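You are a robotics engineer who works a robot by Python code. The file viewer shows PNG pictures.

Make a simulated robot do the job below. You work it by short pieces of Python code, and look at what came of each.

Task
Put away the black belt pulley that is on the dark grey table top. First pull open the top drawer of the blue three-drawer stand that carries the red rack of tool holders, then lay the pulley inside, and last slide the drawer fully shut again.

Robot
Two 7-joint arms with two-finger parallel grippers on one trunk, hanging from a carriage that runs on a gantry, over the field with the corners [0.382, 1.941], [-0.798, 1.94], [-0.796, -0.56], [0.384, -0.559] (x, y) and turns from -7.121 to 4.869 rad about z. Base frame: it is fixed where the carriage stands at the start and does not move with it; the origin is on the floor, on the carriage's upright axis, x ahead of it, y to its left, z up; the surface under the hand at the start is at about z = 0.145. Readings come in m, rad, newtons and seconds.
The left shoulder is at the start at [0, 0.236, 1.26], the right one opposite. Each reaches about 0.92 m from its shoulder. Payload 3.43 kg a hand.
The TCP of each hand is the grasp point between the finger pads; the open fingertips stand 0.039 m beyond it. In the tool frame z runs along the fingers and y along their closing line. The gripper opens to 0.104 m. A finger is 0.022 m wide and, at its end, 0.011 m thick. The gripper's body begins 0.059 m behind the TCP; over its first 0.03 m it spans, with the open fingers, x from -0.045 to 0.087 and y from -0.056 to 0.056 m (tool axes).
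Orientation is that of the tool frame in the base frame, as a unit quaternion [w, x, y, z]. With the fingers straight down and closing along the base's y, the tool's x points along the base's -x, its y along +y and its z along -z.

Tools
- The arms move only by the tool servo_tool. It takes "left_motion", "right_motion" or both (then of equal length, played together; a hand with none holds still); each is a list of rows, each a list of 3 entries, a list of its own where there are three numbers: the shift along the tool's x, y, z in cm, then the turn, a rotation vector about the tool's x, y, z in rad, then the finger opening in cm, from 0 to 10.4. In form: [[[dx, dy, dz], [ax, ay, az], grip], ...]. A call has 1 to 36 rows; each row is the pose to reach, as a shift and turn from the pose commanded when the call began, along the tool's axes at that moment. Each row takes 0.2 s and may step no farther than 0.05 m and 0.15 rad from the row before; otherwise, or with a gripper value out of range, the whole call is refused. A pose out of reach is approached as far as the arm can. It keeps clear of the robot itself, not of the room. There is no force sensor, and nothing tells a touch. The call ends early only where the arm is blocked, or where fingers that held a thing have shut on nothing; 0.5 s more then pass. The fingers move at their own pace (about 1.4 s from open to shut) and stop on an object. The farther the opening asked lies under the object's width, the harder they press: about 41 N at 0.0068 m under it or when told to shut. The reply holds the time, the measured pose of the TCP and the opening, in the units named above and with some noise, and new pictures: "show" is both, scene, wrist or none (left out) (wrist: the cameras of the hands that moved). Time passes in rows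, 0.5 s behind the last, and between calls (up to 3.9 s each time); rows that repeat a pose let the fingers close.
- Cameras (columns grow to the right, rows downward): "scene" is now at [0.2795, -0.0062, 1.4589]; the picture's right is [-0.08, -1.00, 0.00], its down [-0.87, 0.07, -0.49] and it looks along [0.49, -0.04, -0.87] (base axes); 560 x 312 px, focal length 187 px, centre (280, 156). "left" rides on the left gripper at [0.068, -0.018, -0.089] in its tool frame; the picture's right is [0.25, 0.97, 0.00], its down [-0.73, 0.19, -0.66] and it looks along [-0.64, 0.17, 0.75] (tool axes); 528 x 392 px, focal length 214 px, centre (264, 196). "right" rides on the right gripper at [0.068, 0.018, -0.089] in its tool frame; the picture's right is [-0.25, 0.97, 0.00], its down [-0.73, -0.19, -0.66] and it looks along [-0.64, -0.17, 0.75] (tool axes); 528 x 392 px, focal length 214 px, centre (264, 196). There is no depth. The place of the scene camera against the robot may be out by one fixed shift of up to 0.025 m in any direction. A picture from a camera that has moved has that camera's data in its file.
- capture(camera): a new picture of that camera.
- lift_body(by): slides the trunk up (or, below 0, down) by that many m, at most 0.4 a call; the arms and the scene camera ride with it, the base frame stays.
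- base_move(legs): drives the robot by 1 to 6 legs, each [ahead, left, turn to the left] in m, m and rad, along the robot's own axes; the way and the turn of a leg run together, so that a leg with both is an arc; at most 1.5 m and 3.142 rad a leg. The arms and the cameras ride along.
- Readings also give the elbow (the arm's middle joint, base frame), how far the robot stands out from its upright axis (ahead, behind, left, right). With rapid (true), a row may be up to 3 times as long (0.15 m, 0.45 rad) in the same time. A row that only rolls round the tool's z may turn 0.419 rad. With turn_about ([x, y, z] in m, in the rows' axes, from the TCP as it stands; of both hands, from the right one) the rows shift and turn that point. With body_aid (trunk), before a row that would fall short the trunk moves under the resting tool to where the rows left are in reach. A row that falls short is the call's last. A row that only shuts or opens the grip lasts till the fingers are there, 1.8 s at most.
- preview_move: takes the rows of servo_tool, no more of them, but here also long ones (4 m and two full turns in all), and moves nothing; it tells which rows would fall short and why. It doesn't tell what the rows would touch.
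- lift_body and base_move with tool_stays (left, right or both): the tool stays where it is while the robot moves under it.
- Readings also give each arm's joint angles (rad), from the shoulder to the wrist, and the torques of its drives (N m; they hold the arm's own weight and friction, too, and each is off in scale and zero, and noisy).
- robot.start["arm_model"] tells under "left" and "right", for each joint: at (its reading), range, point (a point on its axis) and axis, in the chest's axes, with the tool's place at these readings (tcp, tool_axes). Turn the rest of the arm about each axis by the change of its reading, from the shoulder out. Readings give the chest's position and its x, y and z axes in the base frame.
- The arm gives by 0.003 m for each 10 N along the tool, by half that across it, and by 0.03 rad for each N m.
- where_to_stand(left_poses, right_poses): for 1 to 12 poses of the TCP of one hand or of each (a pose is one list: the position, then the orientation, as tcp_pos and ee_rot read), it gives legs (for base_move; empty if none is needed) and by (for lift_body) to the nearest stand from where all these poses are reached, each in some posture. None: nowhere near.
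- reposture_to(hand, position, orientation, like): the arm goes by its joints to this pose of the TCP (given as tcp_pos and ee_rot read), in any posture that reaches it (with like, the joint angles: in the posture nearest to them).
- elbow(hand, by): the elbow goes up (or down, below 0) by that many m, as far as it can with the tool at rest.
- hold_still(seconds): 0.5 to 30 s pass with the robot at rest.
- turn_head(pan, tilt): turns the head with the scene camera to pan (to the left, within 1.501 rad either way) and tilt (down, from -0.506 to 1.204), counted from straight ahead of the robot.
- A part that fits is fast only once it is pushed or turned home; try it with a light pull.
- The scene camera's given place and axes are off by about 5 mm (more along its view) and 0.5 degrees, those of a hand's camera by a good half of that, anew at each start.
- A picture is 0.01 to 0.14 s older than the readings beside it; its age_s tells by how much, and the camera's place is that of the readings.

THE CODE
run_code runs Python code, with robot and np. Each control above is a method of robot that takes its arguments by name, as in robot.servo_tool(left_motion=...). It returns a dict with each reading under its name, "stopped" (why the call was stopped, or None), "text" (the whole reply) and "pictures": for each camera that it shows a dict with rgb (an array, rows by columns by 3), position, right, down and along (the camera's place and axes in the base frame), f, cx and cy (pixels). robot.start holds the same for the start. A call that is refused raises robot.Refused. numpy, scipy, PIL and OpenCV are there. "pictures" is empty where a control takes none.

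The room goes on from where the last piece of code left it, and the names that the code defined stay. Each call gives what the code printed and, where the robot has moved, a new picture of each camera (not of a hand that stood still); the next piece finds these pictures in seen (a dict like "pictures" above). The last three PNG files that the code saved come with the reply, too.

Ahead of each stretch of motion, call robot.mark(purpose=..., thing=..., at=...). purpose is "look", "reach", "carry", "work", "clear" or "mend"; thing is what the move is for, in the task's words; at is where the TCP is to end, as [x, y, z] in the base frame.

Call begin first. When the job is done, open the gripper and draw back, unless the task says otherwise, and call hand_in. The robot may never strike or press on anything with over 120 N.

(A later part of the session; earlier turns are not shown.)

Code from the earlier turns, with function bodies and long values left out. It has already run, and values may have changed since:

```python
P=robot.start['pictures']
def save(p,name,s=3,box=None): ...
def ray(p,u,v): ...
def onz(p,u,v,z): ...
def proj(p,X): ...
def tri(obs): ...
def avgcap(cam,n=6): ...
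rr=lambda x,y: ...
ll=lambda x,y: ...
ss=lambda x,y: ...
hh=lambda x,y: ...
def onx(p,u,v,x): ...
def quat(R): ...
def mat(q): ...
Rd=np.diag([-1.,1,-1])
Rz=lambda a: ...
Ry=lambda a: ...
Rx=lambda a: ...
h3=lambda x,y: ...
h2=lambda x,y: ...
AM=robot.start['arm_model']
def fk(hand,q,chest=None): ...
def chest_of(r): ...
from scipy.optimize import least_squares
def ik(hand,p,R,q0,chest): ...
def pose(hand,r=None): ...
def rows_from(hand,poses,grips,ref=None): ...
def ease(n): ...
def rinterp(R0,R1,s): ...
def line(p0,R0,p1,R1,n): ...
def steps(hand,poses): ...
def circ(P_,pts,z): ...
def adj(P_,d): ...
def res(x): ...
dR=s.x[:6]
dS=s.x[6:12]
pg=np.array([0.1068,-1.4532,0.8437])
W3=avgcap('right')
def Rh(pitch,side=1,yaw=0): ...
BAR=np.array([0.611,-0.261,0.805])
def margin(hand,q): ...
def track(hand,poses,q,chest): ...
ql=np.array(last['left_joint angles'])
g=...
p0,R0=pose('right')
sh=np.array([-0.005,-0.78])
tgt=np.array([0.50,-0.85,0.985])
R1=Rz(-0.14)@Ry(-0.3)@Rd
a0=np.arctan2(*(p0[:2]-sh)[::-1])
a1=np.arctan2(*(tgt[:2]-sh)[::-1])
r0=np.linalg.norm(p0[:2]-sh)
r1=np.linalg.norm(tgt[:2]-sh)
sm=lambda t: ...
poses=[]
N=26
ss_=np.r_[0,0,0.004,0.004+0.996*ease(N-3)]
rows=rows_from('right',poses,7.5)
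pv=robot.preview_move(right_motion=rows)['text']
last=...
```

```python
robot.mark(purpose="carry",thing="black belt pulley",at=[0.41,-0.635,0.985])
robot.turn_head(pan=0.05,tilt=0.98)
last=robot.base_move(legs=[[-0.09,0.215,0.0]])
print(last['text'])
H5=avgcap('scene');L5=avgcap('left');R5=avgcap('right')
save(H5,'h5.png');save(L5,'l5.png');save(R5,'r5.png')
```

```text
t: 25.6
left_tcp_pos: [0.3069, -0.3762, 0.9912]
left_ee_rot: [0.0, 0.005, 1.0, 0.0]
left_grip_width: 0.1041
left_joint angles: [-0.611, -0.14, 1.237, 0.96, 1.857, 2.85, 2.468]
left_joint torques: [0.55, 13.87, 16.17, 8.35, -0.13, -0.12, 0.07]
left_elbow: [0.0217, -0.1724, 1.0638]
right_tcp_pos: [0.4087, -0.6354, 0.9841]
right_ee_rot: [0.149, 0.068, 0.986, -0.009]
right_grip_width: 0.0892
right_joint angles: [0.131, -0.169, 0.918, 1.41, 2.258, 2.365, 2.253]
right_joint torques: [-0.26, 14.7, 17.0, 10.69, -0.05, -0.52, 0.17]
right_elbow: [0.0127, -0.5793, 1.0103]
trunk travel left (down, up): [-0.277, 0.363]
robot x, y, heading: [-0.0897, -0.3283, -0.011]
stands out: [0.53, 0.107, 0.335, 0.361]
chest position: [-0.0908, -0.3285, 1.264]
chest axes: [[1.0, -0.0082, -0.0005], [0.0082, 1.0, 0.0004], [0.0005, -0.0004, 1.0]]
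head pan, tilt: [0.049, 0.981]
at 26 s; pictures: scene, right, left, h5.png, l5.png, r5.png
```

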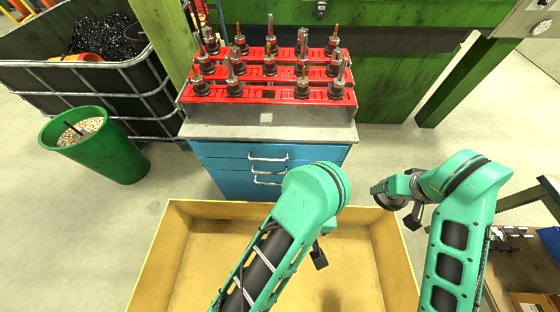

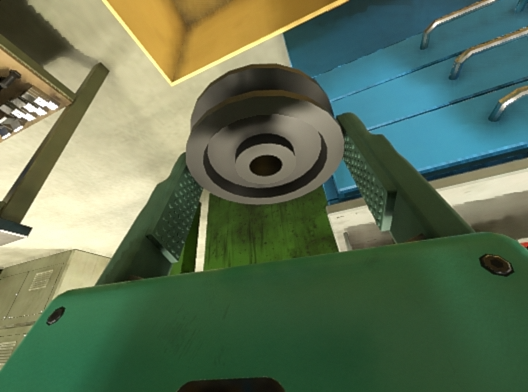

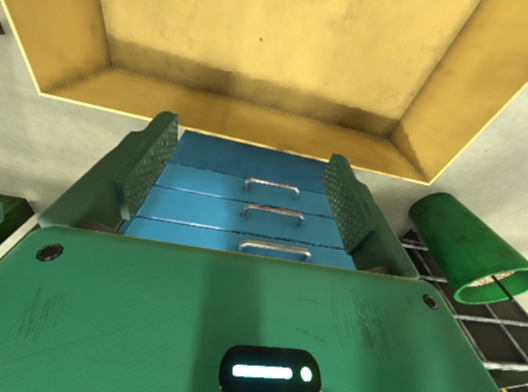

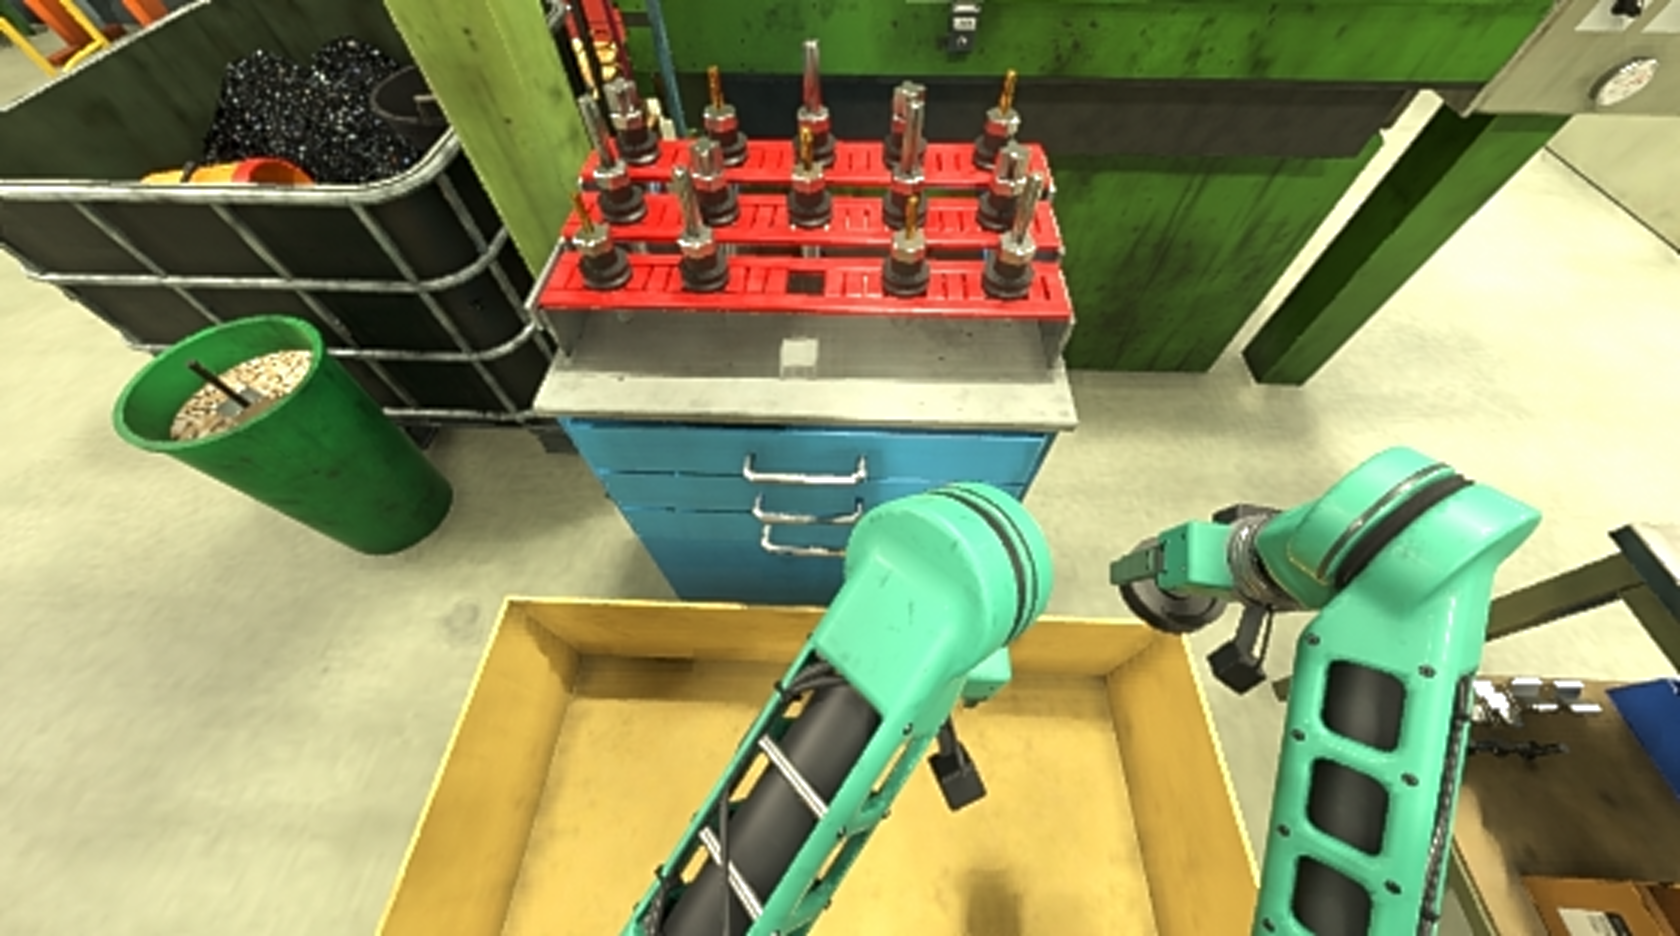

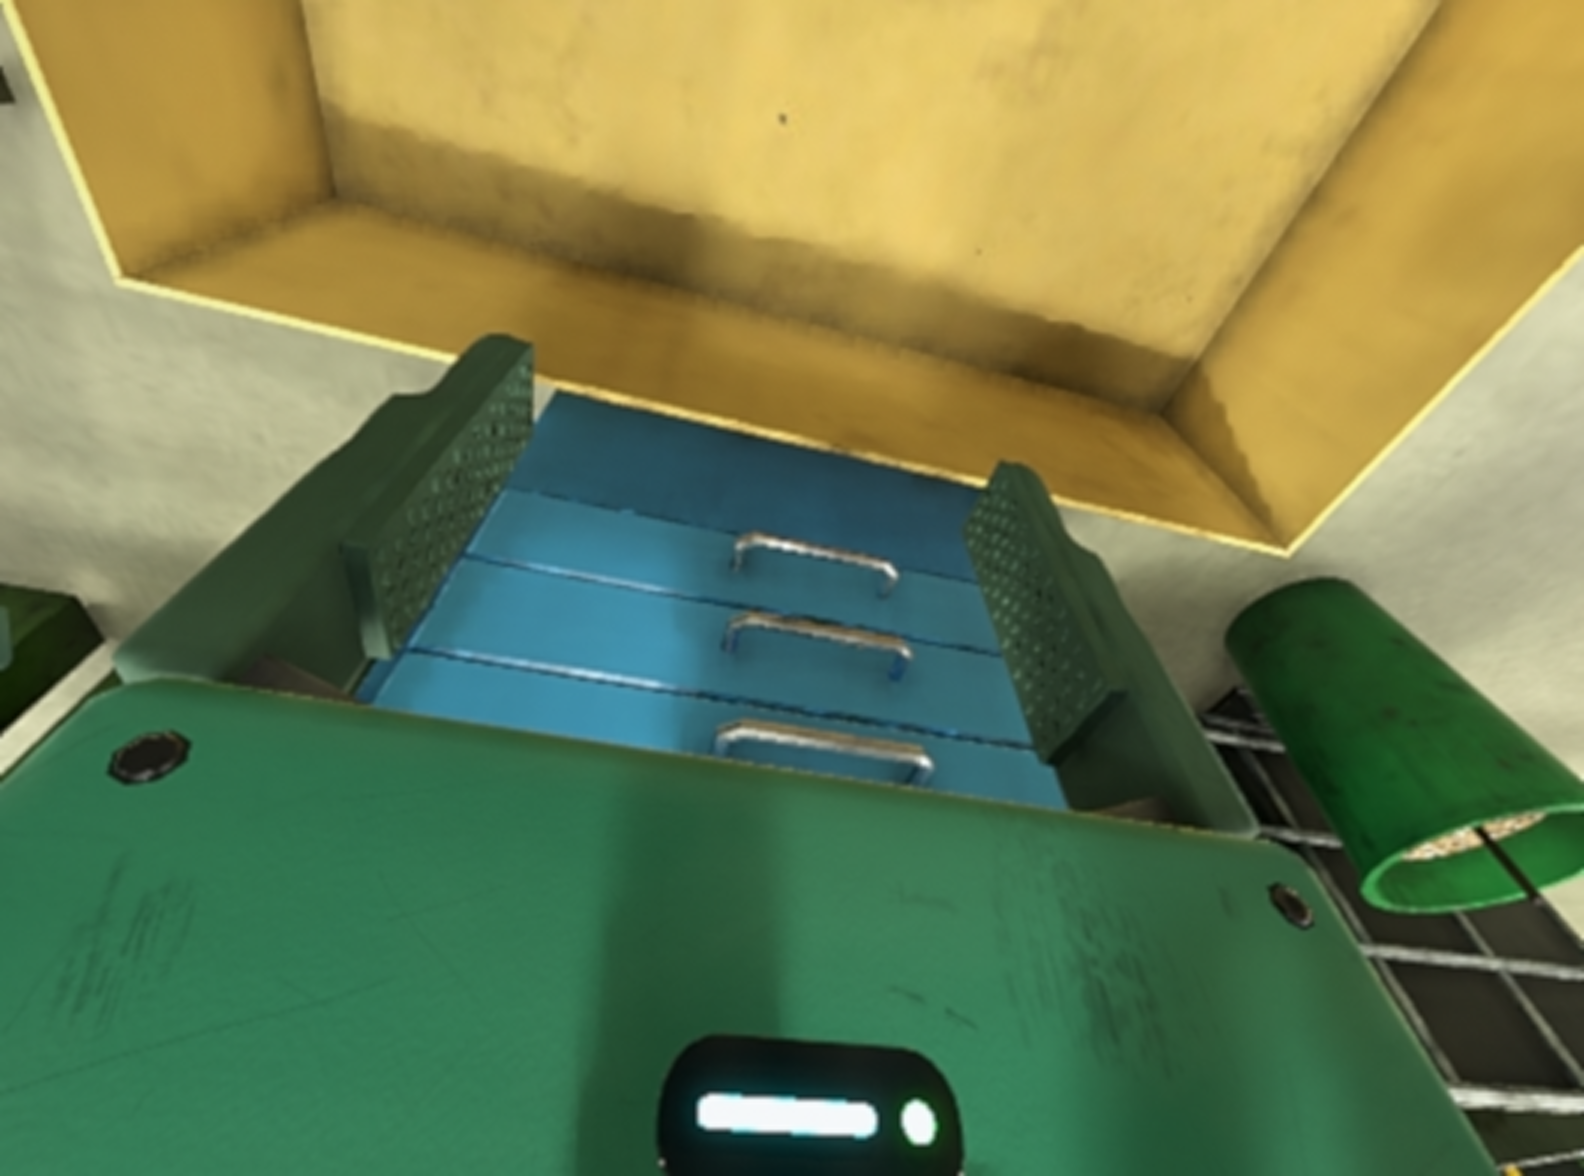

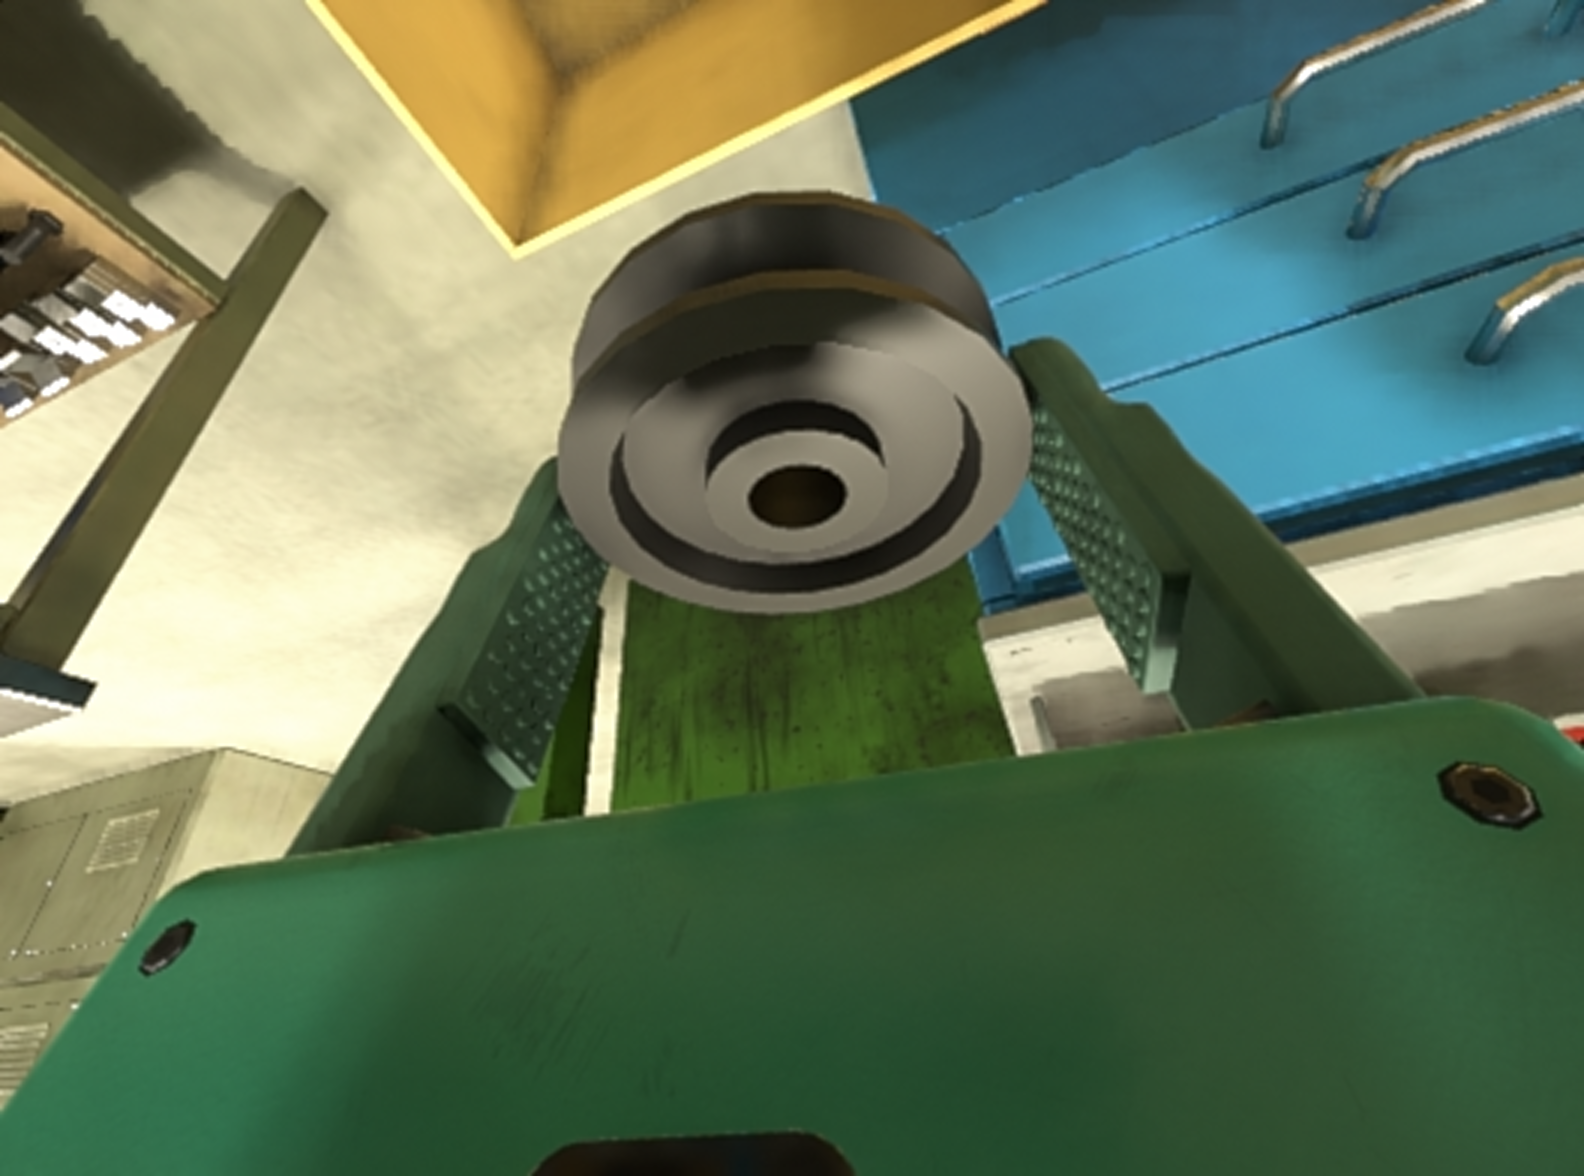

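```python
p,R=pose('left')
tipsL=[((-.011,.052),(963,530)),((.011,.052),(1001,463)),((-.011,-.052),(534,433)),((.011,-.052),(533,346))]
def resL(x):
    W=adj(L5,x);e=list(x[:3]/.004)+list(x[3:6]/.005)
    for (sx,sy),uv in tipsL: e+=list((proj(W,p+R@np.array([sx,sy,.039]))-np.array(uv)/3)/1.0)
    return np.array(e)
s=least_squares(resL,np.zeros(6));dL=s.x;print(dL,s.fun)
A=lambda o,d:(adj(o[0],d),o[1],o[2])
print('right corner',tri([A(rr(655,678),dR),A(ll(118,553),dL),A((L5,726/3,733/3),dL),A((R5,1520/3,298/3),dR),A((H5,861/3,478/3),dS)]))
print('left corner',tri([A(ll(620,640),dL),A((L5,922/3,760/3),dL),A((H5,749/3,473/3),dS)]))
print('foot',tri([A(rr(645,735),dR),A((R5,1481/3,352/3),dR)]))
for z in (.803,):
    print([onz(*A(o,d),z) for o,d in [(rr(700,660),dR),(rr(910,622),dR),((L5,760/3,733/3),dL),((L5,900/3,753/3),dL)]])
print('slab front',onz(adj(H5,dS),537/3,408/3,.895),onz(adj(H5,dS),1077/3,424/3,.895), tri([A((H5,1077/3,424/3),dS),A((R5,985/3,640/3),dR)]))
print('gap line',[onz(*A(o,d),.746) for o,d in [(ll(1245,718),dL),(ll(10,482),dL),(rr(110,730),dR),(rr(890,595),dR),((L5,410/3,650/3),dL),((L5,1030/3,745/3),dL)]])
RL=Rh(0.5,1);g=BAR-RL[:,2]*.02;preL=g-RL[:,2]*.065
p0,R0=pose('left');poses=line(p0,R0,preL,RL,17);print(steps('left',poses))
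rows=rows_from('left',poses,4.0)
print(robot.preview_move(left_motion=rows+rows_from('left',[(g,RL),(g-[.1,0,0],RL),(g-[.2,0,0],RL),(g-[.28,0,0],RL)],4.0))['text'])
```

```text
[ 0.0058 -0.0007 -0.0032 -0.0005  0.0015 -0.0015] [ 1.4376 -0.1849 -0.8124 -0.0945  0.2986 -0.3083 -0.4896  1.1285  0.3273
 -1.5345 -0.0025  1.6871  0.3266 -1.1076]
Traceback (most recent call last):
  File "code19", line 10, in <module>
    print('right corner',tri([A(rr(655,678),dR),A(ll(118,553),dL),A((L5,726/3,733/3),dL),A((R5,1520/3,298/3),dR),A((H5,861/3,478/3),dS)]))
                              ~^^^^^^^^^^^^^^^^
  File "code19", line 9, in <lambda>
    A=lambda o,d:(adj(o[0],d),o[1],o[2])
                  ~~~^^^^^^^^
  File "code12", line 3, in adj
    Q=dict(P_);B=np.array([P_['right'],P_['down'],P_['along']]).T
ValueError: dictionary update sequence element #0 has length 3; 2 is required
at 26 s; pictures: none, as the robot has not moved
```

```python
rr=lambda x,y:(P['right'],200+x/5,80+y/5)
print('right corner',tri([A(rr(655,678),dR),A(ll(118,553),dL),A((L5,726/3,733/3),dL),A((R5,1520/3,298/3),dR),A((H5,861/3,478/3),dS)]))
print('left corner',tri([A(ll(620,640),dL),A((L5,922/3,760/3),dL),A((H5,749/3,473/3),dS)]))
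print('foot',tri([A(rr(645,735),dR),A((R5,1481/3,352/3),dR)]))
for z in (.803,):
    print([onz(*A(o,d),z) for o,d in [(rr(700,660),dR),(rr(910,622),dR),((L5,760/3,733/3),dL),((L5,900/3,753/3),dL)]])
print('slab front',onz(adj(H5,dS),537/3,408/3,.895),onz(adj(H5,dS),1077/3,424/3,.895), tri([A((H5,1077/3,424/3),dS),A((R5,985/3,640/3),dR)]))
print('gap line',[onz(*A(o,d),.746) for o,d in [(ll(1245,718),dL),(ll(10,482),dL),(rr(110,730),dR),(rr(890,595),dR),((L5,410/3,650/3),dL),((L5,1030/3,745/3),dL)]])
RL=Rh(0.5,1);g=BAR-RL[:,2]*.02;preL=g-RL[:,2]*.065
p0,R0=pose('left');poses=line(p0,R0,preL,RL,17);print(steps('left',poses))
rows=rows_from('left',poses,4.0)
print(robot.preview_move(left_motion=rows+rows_from('left',[(g,RL),(g-[.1,0,0],RL),(g-[.2,0,0],RL),(g-[.28,0,0],RL)],4.0))['text'])
```

```text
right corner (array([ 0.6235, -0.3378,  0.7994]), [array([ 0.1, -1.3]), array([ 1. , -0.2]), array([1.2, 0.4]), array([ 2.9, -2.7]), array([ 1.6, -1.2])])
left corner (array([ 0.623 , -0.1795,  0.7972]), [array([ 1.6, -0.6]), array([3.2, 0.5]), array([ 2.2, -0.5])])
foot (array([ 0.6561, -0.3443,  0.8022]), [array([-0. , -0.1]), array([0. , 0.1])])
[array([ 0.6173, -0.3221,  0.803 ]), array([ 0.6164, -0.2486,  0.803 ]), array([ 0.612 , -0.3174,  0.803 ]), array([ 0.6107, -0.2108,  0.803 ])]
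slab front [0.6475 0.1027 0.895 ] [ 0.651  -0.6076  0.895 ] (array([ 0.655 , -0.6119,  0.8929]), [array([ 0.7, -0.4]), array([ 1.2, -1.5])])
gap line [array([0.6562, 0.0648, 0.746 ]), array([ 0.6528, -0.4196,  0.746 ]), array([ 0.6584, -0.5824,  0.746 ]), array([ 0.6608, -0.2301,  0.746 ]), array([ 0.6514, -0.5828,  0.746 ]), array([ 0.6475, -0.0669,  0.746 ])]
(np.float64(0.0216854002192619), 0.134205796033784)
every row is in reach
at 26 s; pictures: scene
```

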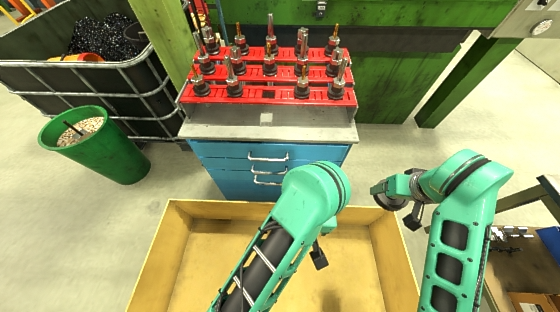

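```python
BAR=np.array([0.615,-0.26,0.802])
g=BAR-RL[:,2]*.02;preL=g-RL[:,2]*.06
poses=line(p0,R0,preL,RL,17)
robot.mark(purpose="reach",thing="top drawer's handle",at=g.tolist())
last=robot.servo_tool(left_motion=rows_from('left',poses,4.0))
print(last['text'])
L6=avgcap('left');H6=avgcap('scene')
save(L6,'l6.png');save(H6,'h6.png',8,(200,110,350,230))
print(pose('left'),preL)
for y in (-.32,-.26,-.2): print(proj(adj(L6,dL),[BAR[0],y,BAR[2]])*3)
```

```text
t: 30.2
left_tcp_pos: [0.5473, -0.2591, 0.8407]
left_ee_rot: [0.363, 0.605, 0.61, 0.361]
left_grip_width: 0.0408
left_joint angles: [-0.349, -0.068, 0.593, 1.038, 2.384, 0.695, 2.068]
left_joint torques: [-0.07, 13.71, 14.53, 9.37, -0.68, -0.89, 0.1]
left_elbow: [0.0074, -0.1291, 0.9835]
right_tcp_pos: [0.4089, -0.6354, 0.9844]
right_ee_rot: [0.149, 0.068, 0.986, -0.01]
right_grip_width: 0.0892
right_joint angles: [0.131, -0.169, 0.913, 1.414, 2.262, 2.358, 2.258]
right_joint torques: [-0.8, 15.34, 17.47, 9.78, 0.01, -0.37, 0.13]
right_elbow: [0.0135, -0.5822, 1.013]
left joints allow a turn about the tool's z of: [5.585, -0.873]
trunk travel left (down, up): [-0.277, 0.363]
robot x, y, heading: [-0.0898, -0.3279, -0.011]
stands out: [0.678, 0.107, 0.327, 0.361]
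chest position: [-0.0925, -0.3288, 1.2659]
chest axes: [[1.0, -0.0083, -0.0002], [0.0083, 1.0, 0.0001], [0.0002, -0.0001, 1.0]]
head pan, tilt: [0.049, 0.981]
(array([ 0.5473, -0.2591,  0.8407]), array([[-0.0046,  0.4759,  0.8795],
       [ 1.    ,  0.0075,  0.0012],
       [-0.006 ,  0.8795, -0.4759]])) [ 0.5448 -0.26    0.8404]
[719.6902 551.2431]
[761.1098 382.885 ]
[825.5368 121.0093]
at 30 s; pictures: scene, left, l6.png, h6.png
```

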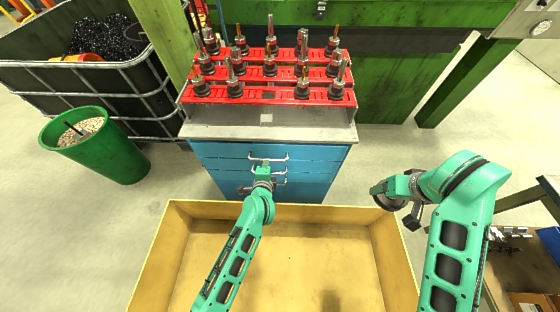

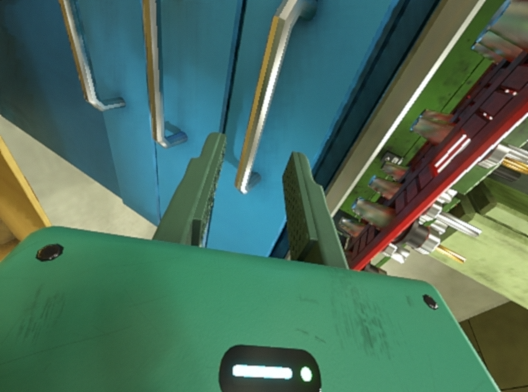

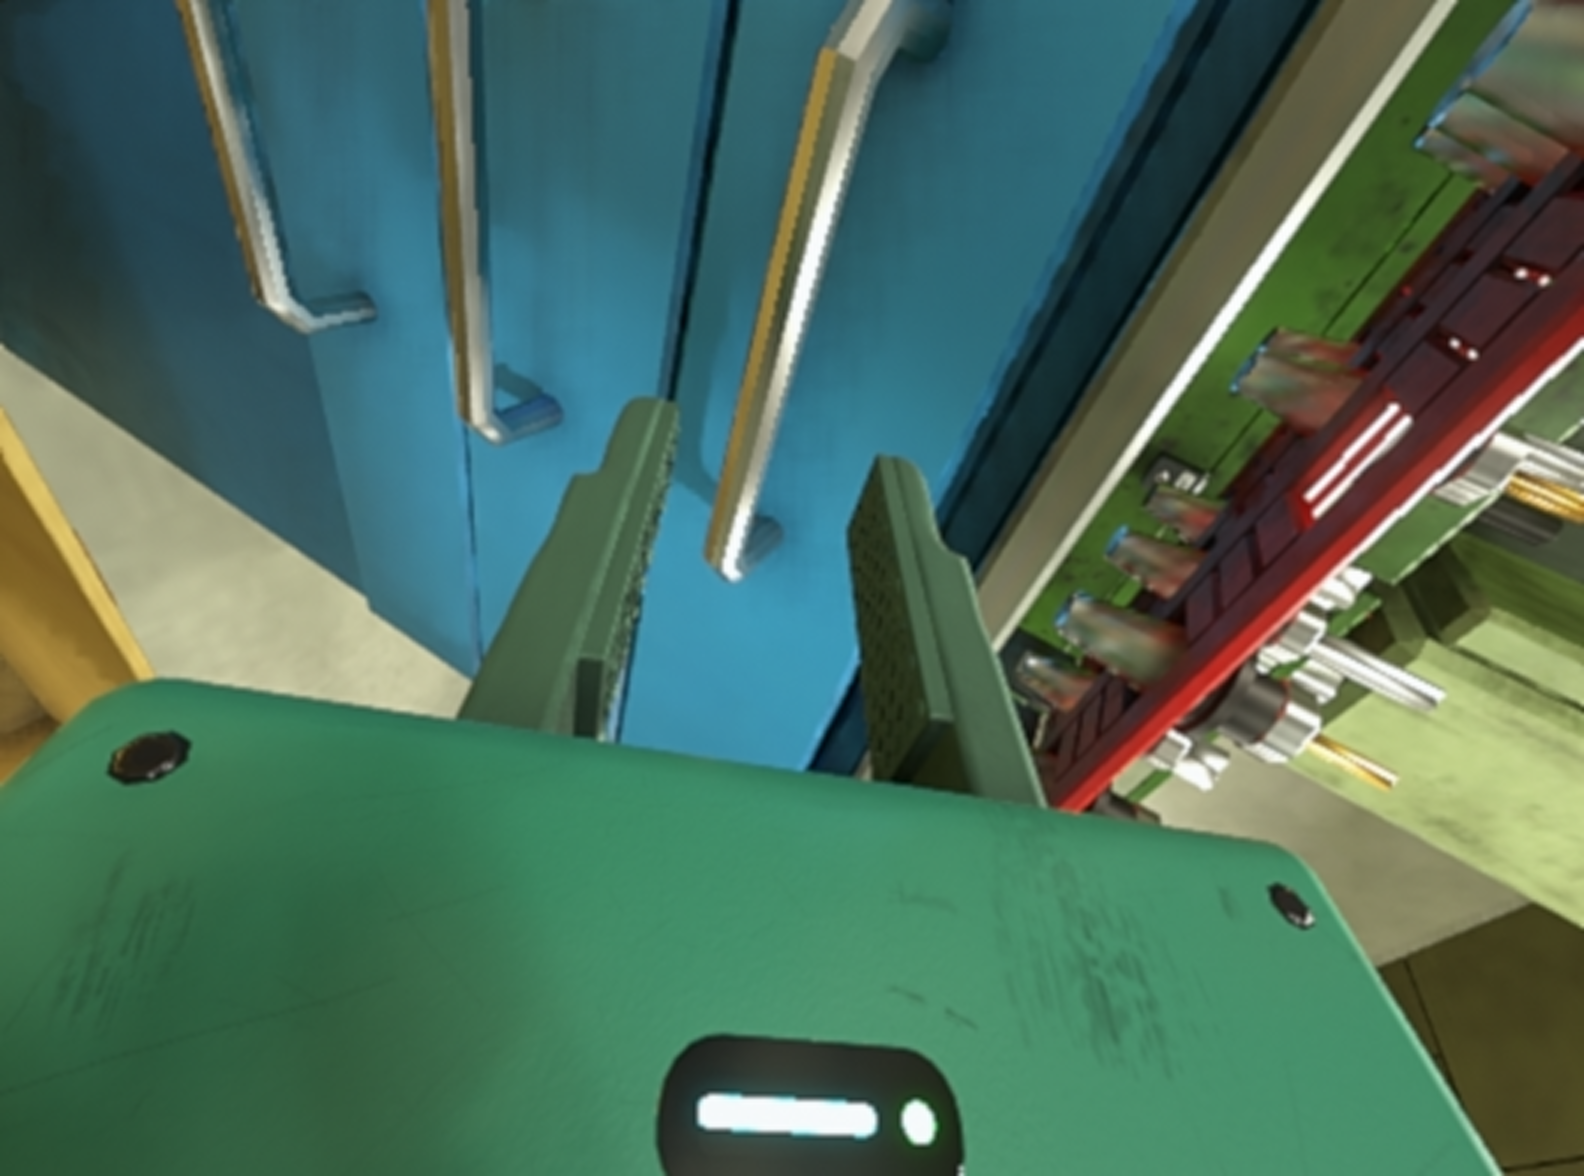

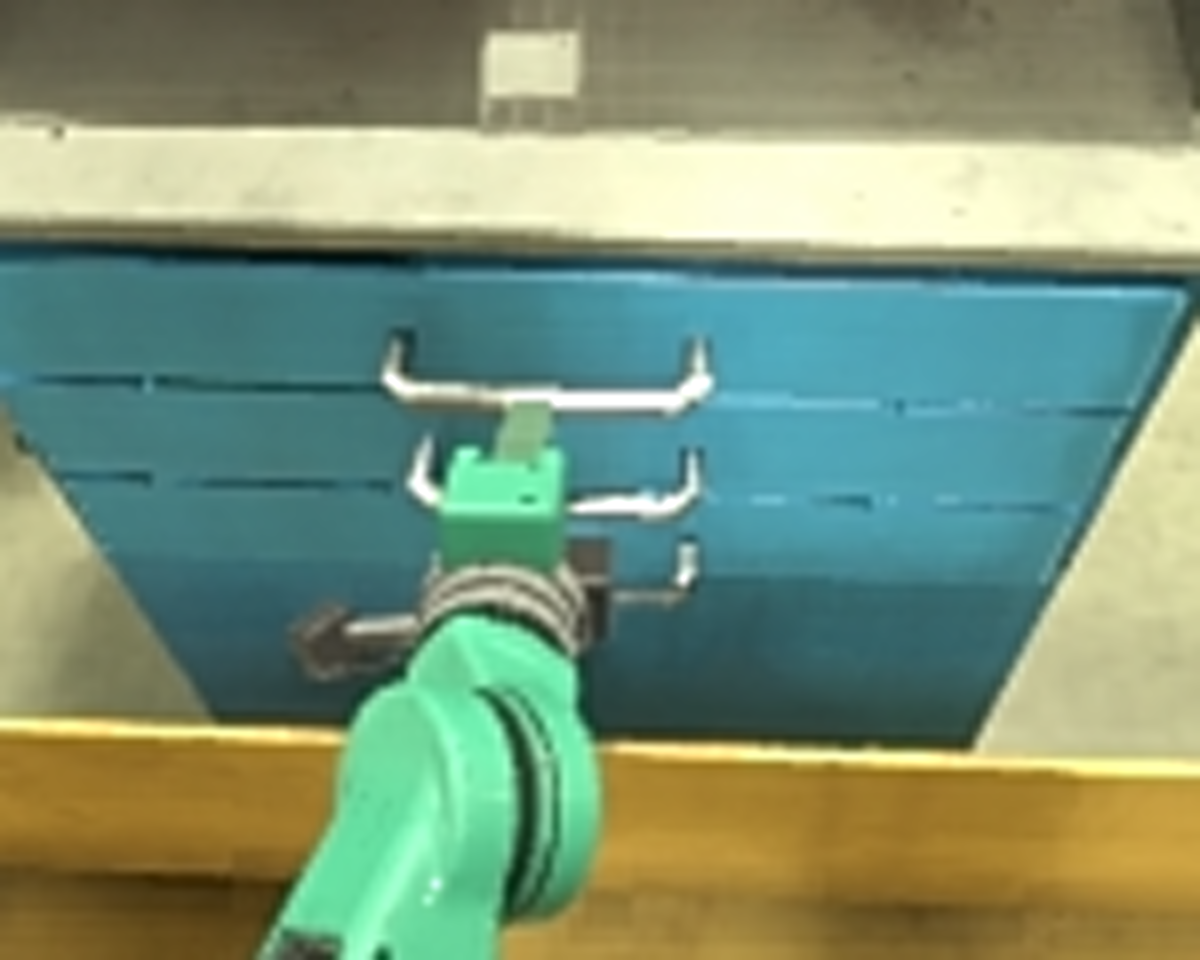

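```python
BAR=np.array([0.6155,-0.26,0.8035])
g=BAR-RL[:,2]*.021
p0,R0=pose('left')
poses=line(p0,R0,g,RL,4)+[(g,RL)]
robot.mark(purpose="reach",thing="top drawer's handle",at=g.tolist())
last=robot.servo_tool(left_motion=rows_from('left',poses,[4,4,4,4,0]))
print(last['text']);print(g)
L7=avgcap('left');save(L7,'l7.png',2)
shut_pose=pose('left');shut_r=last
```

```text
t: 32.8
left_tcp_pos: [0.5959, -0.2614, 0.8148]
left_ee_rot: [0.357, 0.611, 0.608, 0.359]
left_grip_width: 0.0
left_joint angles: [-0.319, 0.187, 0.452, 0.815, 2.367, 0.576, 2.15]
left_joint torques: [0.91, 17.01, 15.74, 9.65, -0.62, -1.02, 0.09]
left_elbow: [0.059, -0.1419, 1.0013]
right_tcp_pos: [0.4084, -0.6353, 0.9841]
right_ee_rot: [0.149, 0.068, 0.986, -0.009]
right_grip_width: 0.0892
right_joint angles: [0.131, -0.169, 0.913, 1.414, 2.264, 2.358, 2.258]
right_joint torques: [0.09, 14.55, 17.21, 10.08, -0.02, -0.45, 0.12]
right_elbow: [0.0135, -0.5822, 1.013]
left joints allow a turn about the tool's z of: [5.585, -0.873]
trunk travel left (down, up): [-0.277, 0.363]
robot x, y, heading: [-0.0898, -0.3279, -0.011]
stands out: [0.709, 0.108, 0.326, 0.361]
chest position: [-0.0929, -0.3287, 1.2659]
chest axes: [[1.0, -0.0083, -0.0005], [0.0083, 1.0, 0.0002], [0.0005, -0.0002, 1.0]]
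head pan, tilt: [0.049, 0.981]
[ 0.5971 -0.26    0.8136]
at 33 s; pictures: scene, left, l7.png
```

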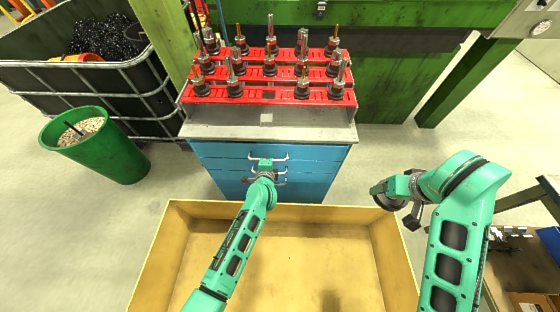

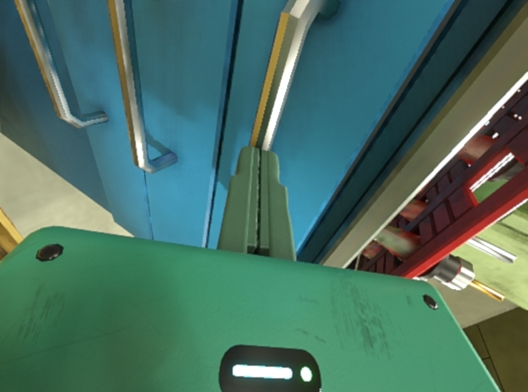

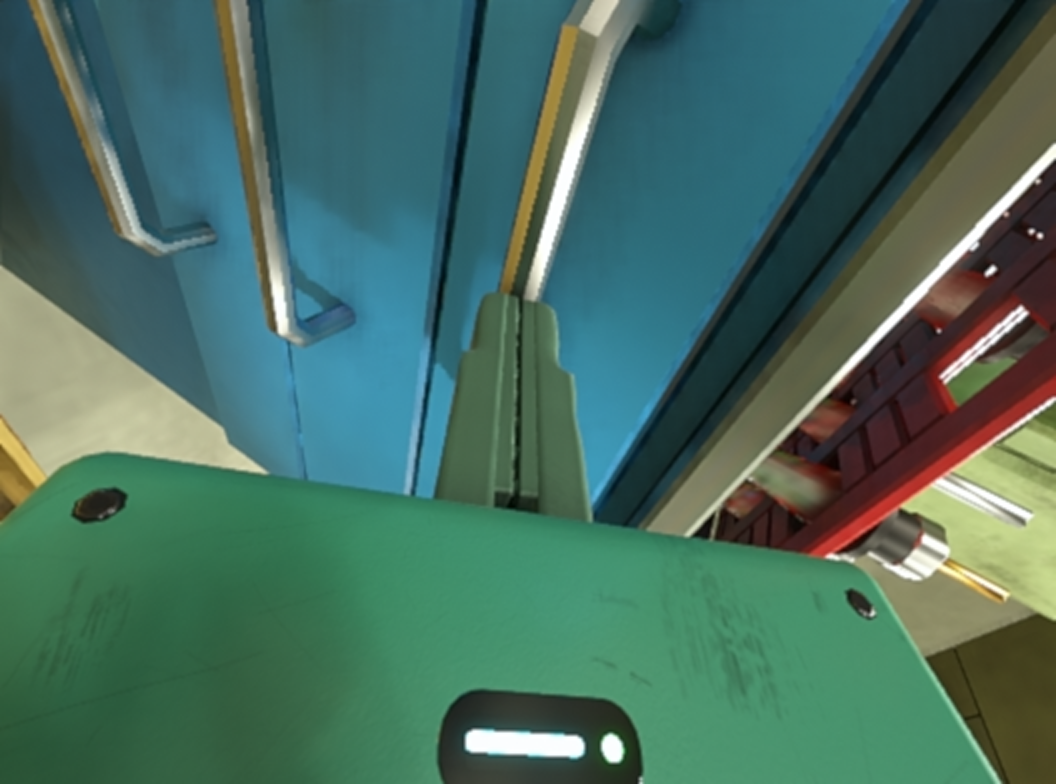

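```python
a6=lambda x,y:A((L6,x/3,y/3),dL);a7=lambda x,y:A((L7,x/2,y/2),dL)
print('mid corner',tri([a6(497,432),a7(297,335)]))
print('mid foot',tri([a6(548,410),a7(343,315)]))
print('bot corner',tri([a6(305,322),a7(157,243)]))
print('bot foot',tri([a6(365,307),a7(208,233)]))
print('bottom drawer corner',tri([a6(368,605),a7(228,441)]))
for P_ in (L6,L7): print({a:b for a,b in P_.items() if a!='rgb'})
for X_ in ([0.6235,-0.340,0.69],[0.6235,-0.340,0.579],[.6155,-.195,.8035],[.656,-.18,.8035],[.656,-.343,.8035],[.6155,-.25,.8035]):
    print(X_,proj(adj(L6,dL),X_)*3,proj(adj(L7,dL),X_)*2)
H7=avgcap('scene');save(H7,'h7.png',14,(230,135,305,200))
R7=avgcap('right');save(R7,'r7.png',3)
save(L7,'l7c.png',6,(190,90,330,270))
print(robot.capture(camera='left')['text'])
```

```text
mid corner (array([ 0.6272, -0.3341,  0.6887]), [array([-0.8, -0.7]), array([1. , 0.7])])
mid foot (array([ 0.6574, -0.3352,  0.6867]), [array([-0.3, -0.2]), array([0.3, 0.2])])
bot corner (array([ 0.6357, -0.3417,  0.5628]), [array([-0.6, -0.8]), array([0.8, 0.9])])
bot foot (array([ 0.661 , -0.3373,  0.5695]), [array([-0., -0.]), array([0., 0.])])
bottom drawer corner (array([ 0.6559, -0.5626,  0.529 ]), [array([0.4, 0.2]), array([-0.4, -0.2])])
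{'position': array([ 0.4611, -0.192 ,  0.8679]), 'right': array([0.4612, 0.2577, 0.8491]), 'down': array([-0.483 , -0.7298,  0.4839]), 'along': array([ 0.7443, -0.6333, -0.2121]), 'f': 213.6, 'cx': 264.0, 'cy': 196.0, 'age_s': 0.108}
{'position': array([ 0.509 , -0.1931,  0.8418]), 'right': array([0.4712, 0.2475, 0.8466]), 'down': array([-0.4844, -0.7295,  0.4829]), 'along': array([ 0.7371, -0.6376, -0.2238]), 'f': 213.6, 'cx': 264.0, 'cy': 196.0, 'age_s': 0.12}
[0.6235, -0.34, 0.69] [490.0375 447.2808] [295.7134 350.0012]
[0.6235, -0.34, 0.579] [298.8104 335.2482] [152.2724 258.5438]
[0.6155, -0.195, 0.8035] [839.7481  95.0065] [581.7069  74.6582]
[0.656, -0.18, 0.8035] [927.0117  34.4553] [659.1032  15.6385]
[0.656, -0.343, 0.8035] [767.5697 551.9344] [515.402  432.1519]
[0.6155, -0.25, 0.8035] [775.5535 349.3732] [520.5042 297.8468]
taken
at 33 s; pictures: h7.png, r7.png, l7c.png
```

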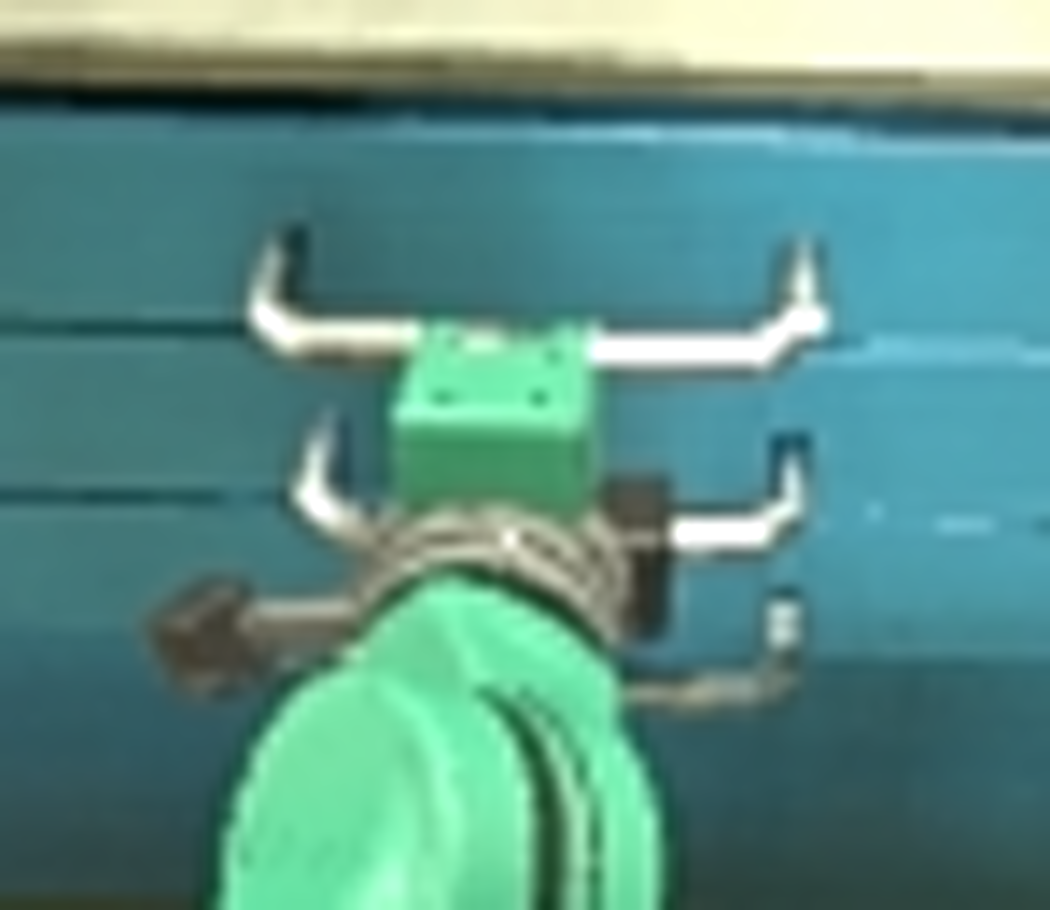

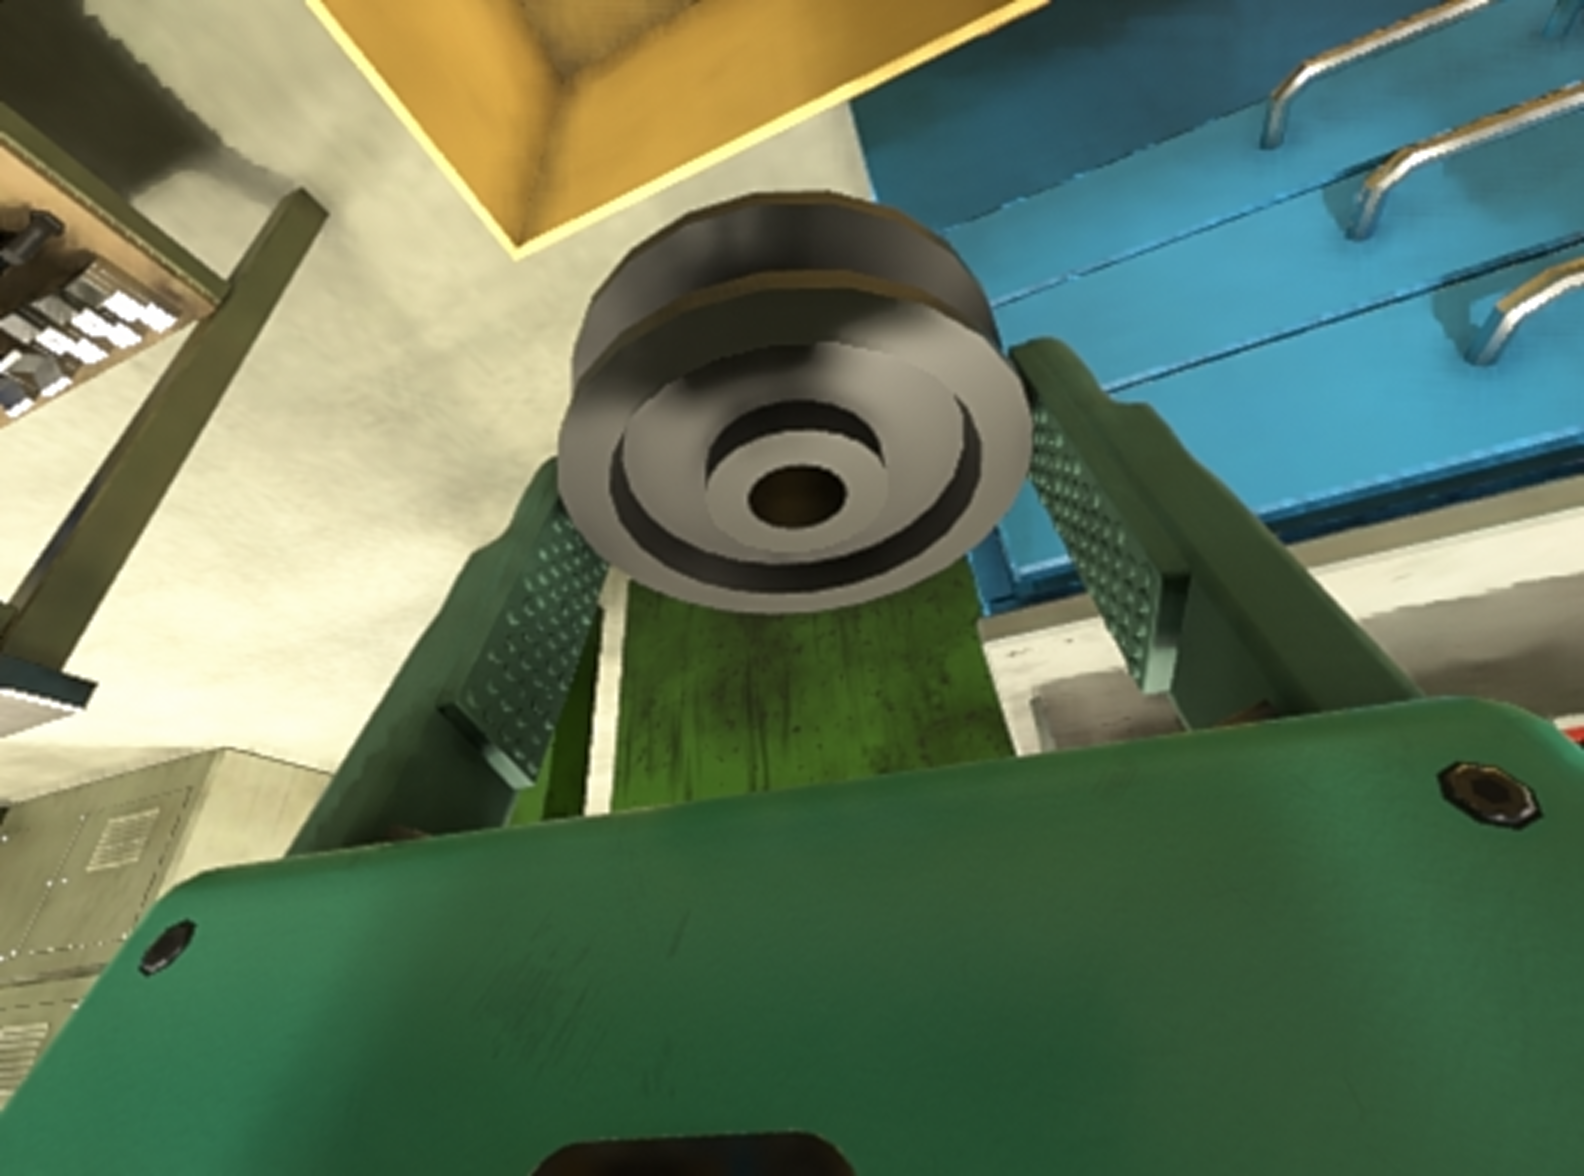

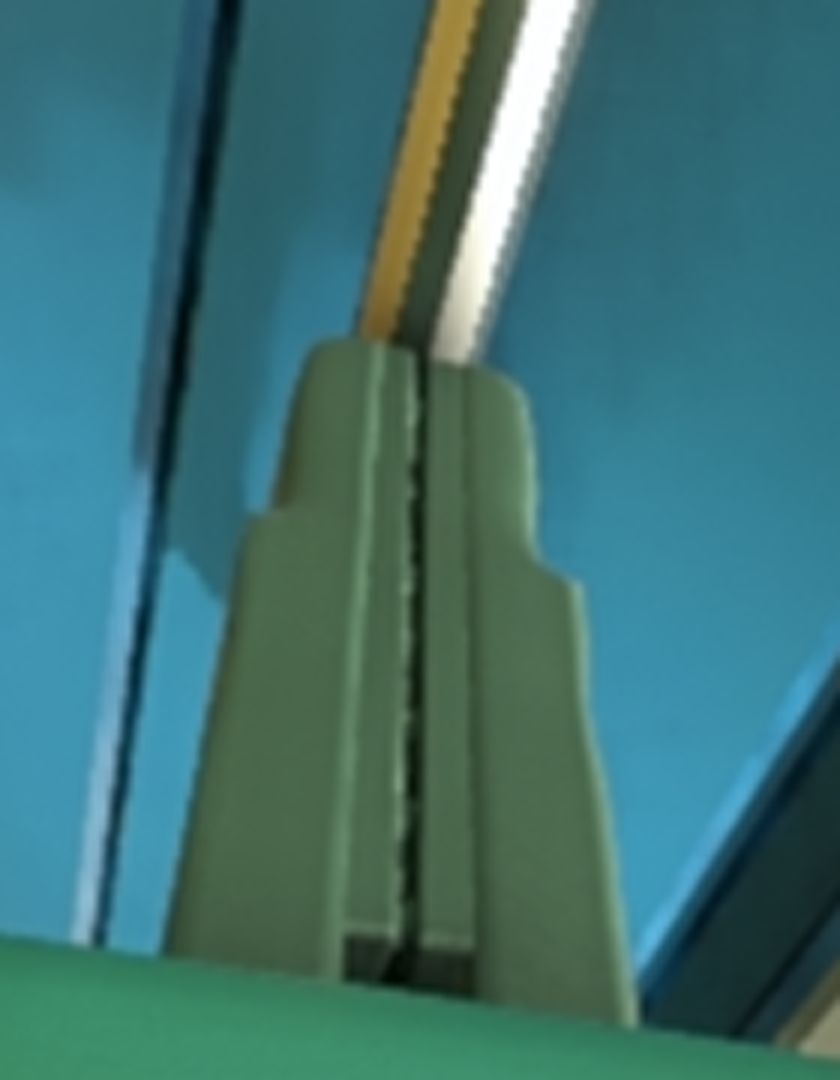

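```python
p,R=pose('left')
W=adj(L7,dL)
def intool(u,v,x=0.011,W=W):
    o,d=ray(W,u,v);o=R.T@(o-p);d=R.T@d;return o+d*(x-o[0])/d[0]
for name,pts in [('10.4',[(533/3,346/3),(1001/3,463/3)]),('4.08',[(678/3,402/3),(880/3,457/3)]),('0',[(190+420/6,90+350/6)])]:
    print(name,[intool(*q) for q in pts],[intool(*q,W=L7) for q in pts])
print('pad rear, shut',intool(190+410/6,90+935/6))
# bar as a line along y, from both pictures
def resb(x):
    e=[]
    for Pp,pts in [(adj(L6,dL),[(767/3,383/3),(833/3,121/3),(735/3,510/3)]),(adj(L7,dL),[(190+423/6,90+340/6),(190+513/6,90),(580/2,70/2)])]:
        a=proj(Pp,[x[0],-.2,x[1]]);b=proj(Pp,[x[0],-.3,x[1]]);n=np.array([-(b-a)[1],(b-a)[0]]);n/=np.linalg.norm(n)
        e+=[(np.array(q)-a)@n for q in pts]
    return np.r_[e,(x[0]-.617)/.003]
s=least_squares(resb,[.616,.803]);print(s.x,s.fun)
print('bar in tool',R.T@(np.array([s.x[0],-.26,s.x[1]])-p))
```

```text
10.4 [array([ 0.011 , -0.0531,  0.041 ]), array([0.011 , 0.0522, 0.04  ])] [array([ 0.011 , -0.0556,  0.0345]), array([0.011 , 0.0427, 0.0332])]
4.08 [array([ 0.011 , -0.0219,  0.0318]), array([0.011 , 0.0212, 0.0289])] [array([ 0.011 , -0.0264,  0.0258]), array([0.011 , 0.0138, 0.0229])]
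0 [array([ 0.011 , -0.0005,  0.024 ])] [array([ 0.011 , -0.0064,  0.0184])]
pad rear, shut [ 0.011  -0.0001 -0.0459]
[0.6174 0.8023] [-0.3251 -0.3824 -0.2949 -0.2488  0.1543  0.6022  0.1405]
bar in tool [ 0.0014 -0.0004  0.0249]
at 33 s; pictures: none, as the robot has not moved
```

```python
p0,R0=pose('left')
g=p0+R0[:,2]*0.019
robot.mark(purpose="mend",thing="top drawer's handle",at=g.tolist())
last=robot.servo_tool(left_motion=[[[0,0,0],[0,0,0],3.0],[[0,0,1.0],[0,0,0],3.0],[[0,0,1.9],[0,0,0],3.0],[[0,0,1.9],[0,0,0],0]])
print(last['text']);print(g)
L8=avgcap('left');save(L8,'l8.png',2)
shut_pose=pose('left');shut_r=last
```

```text
t: 35.8
left_tcp_pos: [0.6131, -0.2606, 0.8044]
left_ee_rot: [0.358, 0.61, 0.609, 0.358]
left_grip_width: 0.014
left_joint angles: [-0.309, 0.29, 0.382, 0.733, 2.339, 0.524, 2.211]
left_joint torques: [-0.69, 18.1, 15.76, 8.93, -0.66, -0.89, 0.13]
left_elbow: [0.0753, -0.1471, 1.0092]
right_tcp_pos: [0.4089, -0.635, 0.9843]
right_ee_rot: [0.149, 0.068, 0.986, -0.009]
right_grip_width: 0.0892
right_joint angles: [0.131, -0.169, 0.913, 1.414, 2.262, 2.358, 2.258]
right_joint torques: [-0.01, 15.07, 17.36, 10.37, -0.09, -0.4, 0.16]
right_elbow: [0.0135, -0.5822, 1.013]
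left joints allow a turn about the tool's z of: [5.585, -0.873]
trunk travel left (down, up): [-0.277, 0.363]
robot x, y, heading: [-0.0898, -0.3279, -0.011]
stands out: [0.732, 0.107, 0.325, 0.361]
chest position: [-0.0925, -0.3285, 1.2659]
chest axes: [[1.0, -0.0082, -0.0002], [0.0082, 1.0, 0.0004], [0.0002, -0.0004, 1.0]]
head pan, tilt: [0.049, 0.981]
[ 0.6125 -0.2614  0.8055]
at 36 s; pictures: scene, left, l8.png
```

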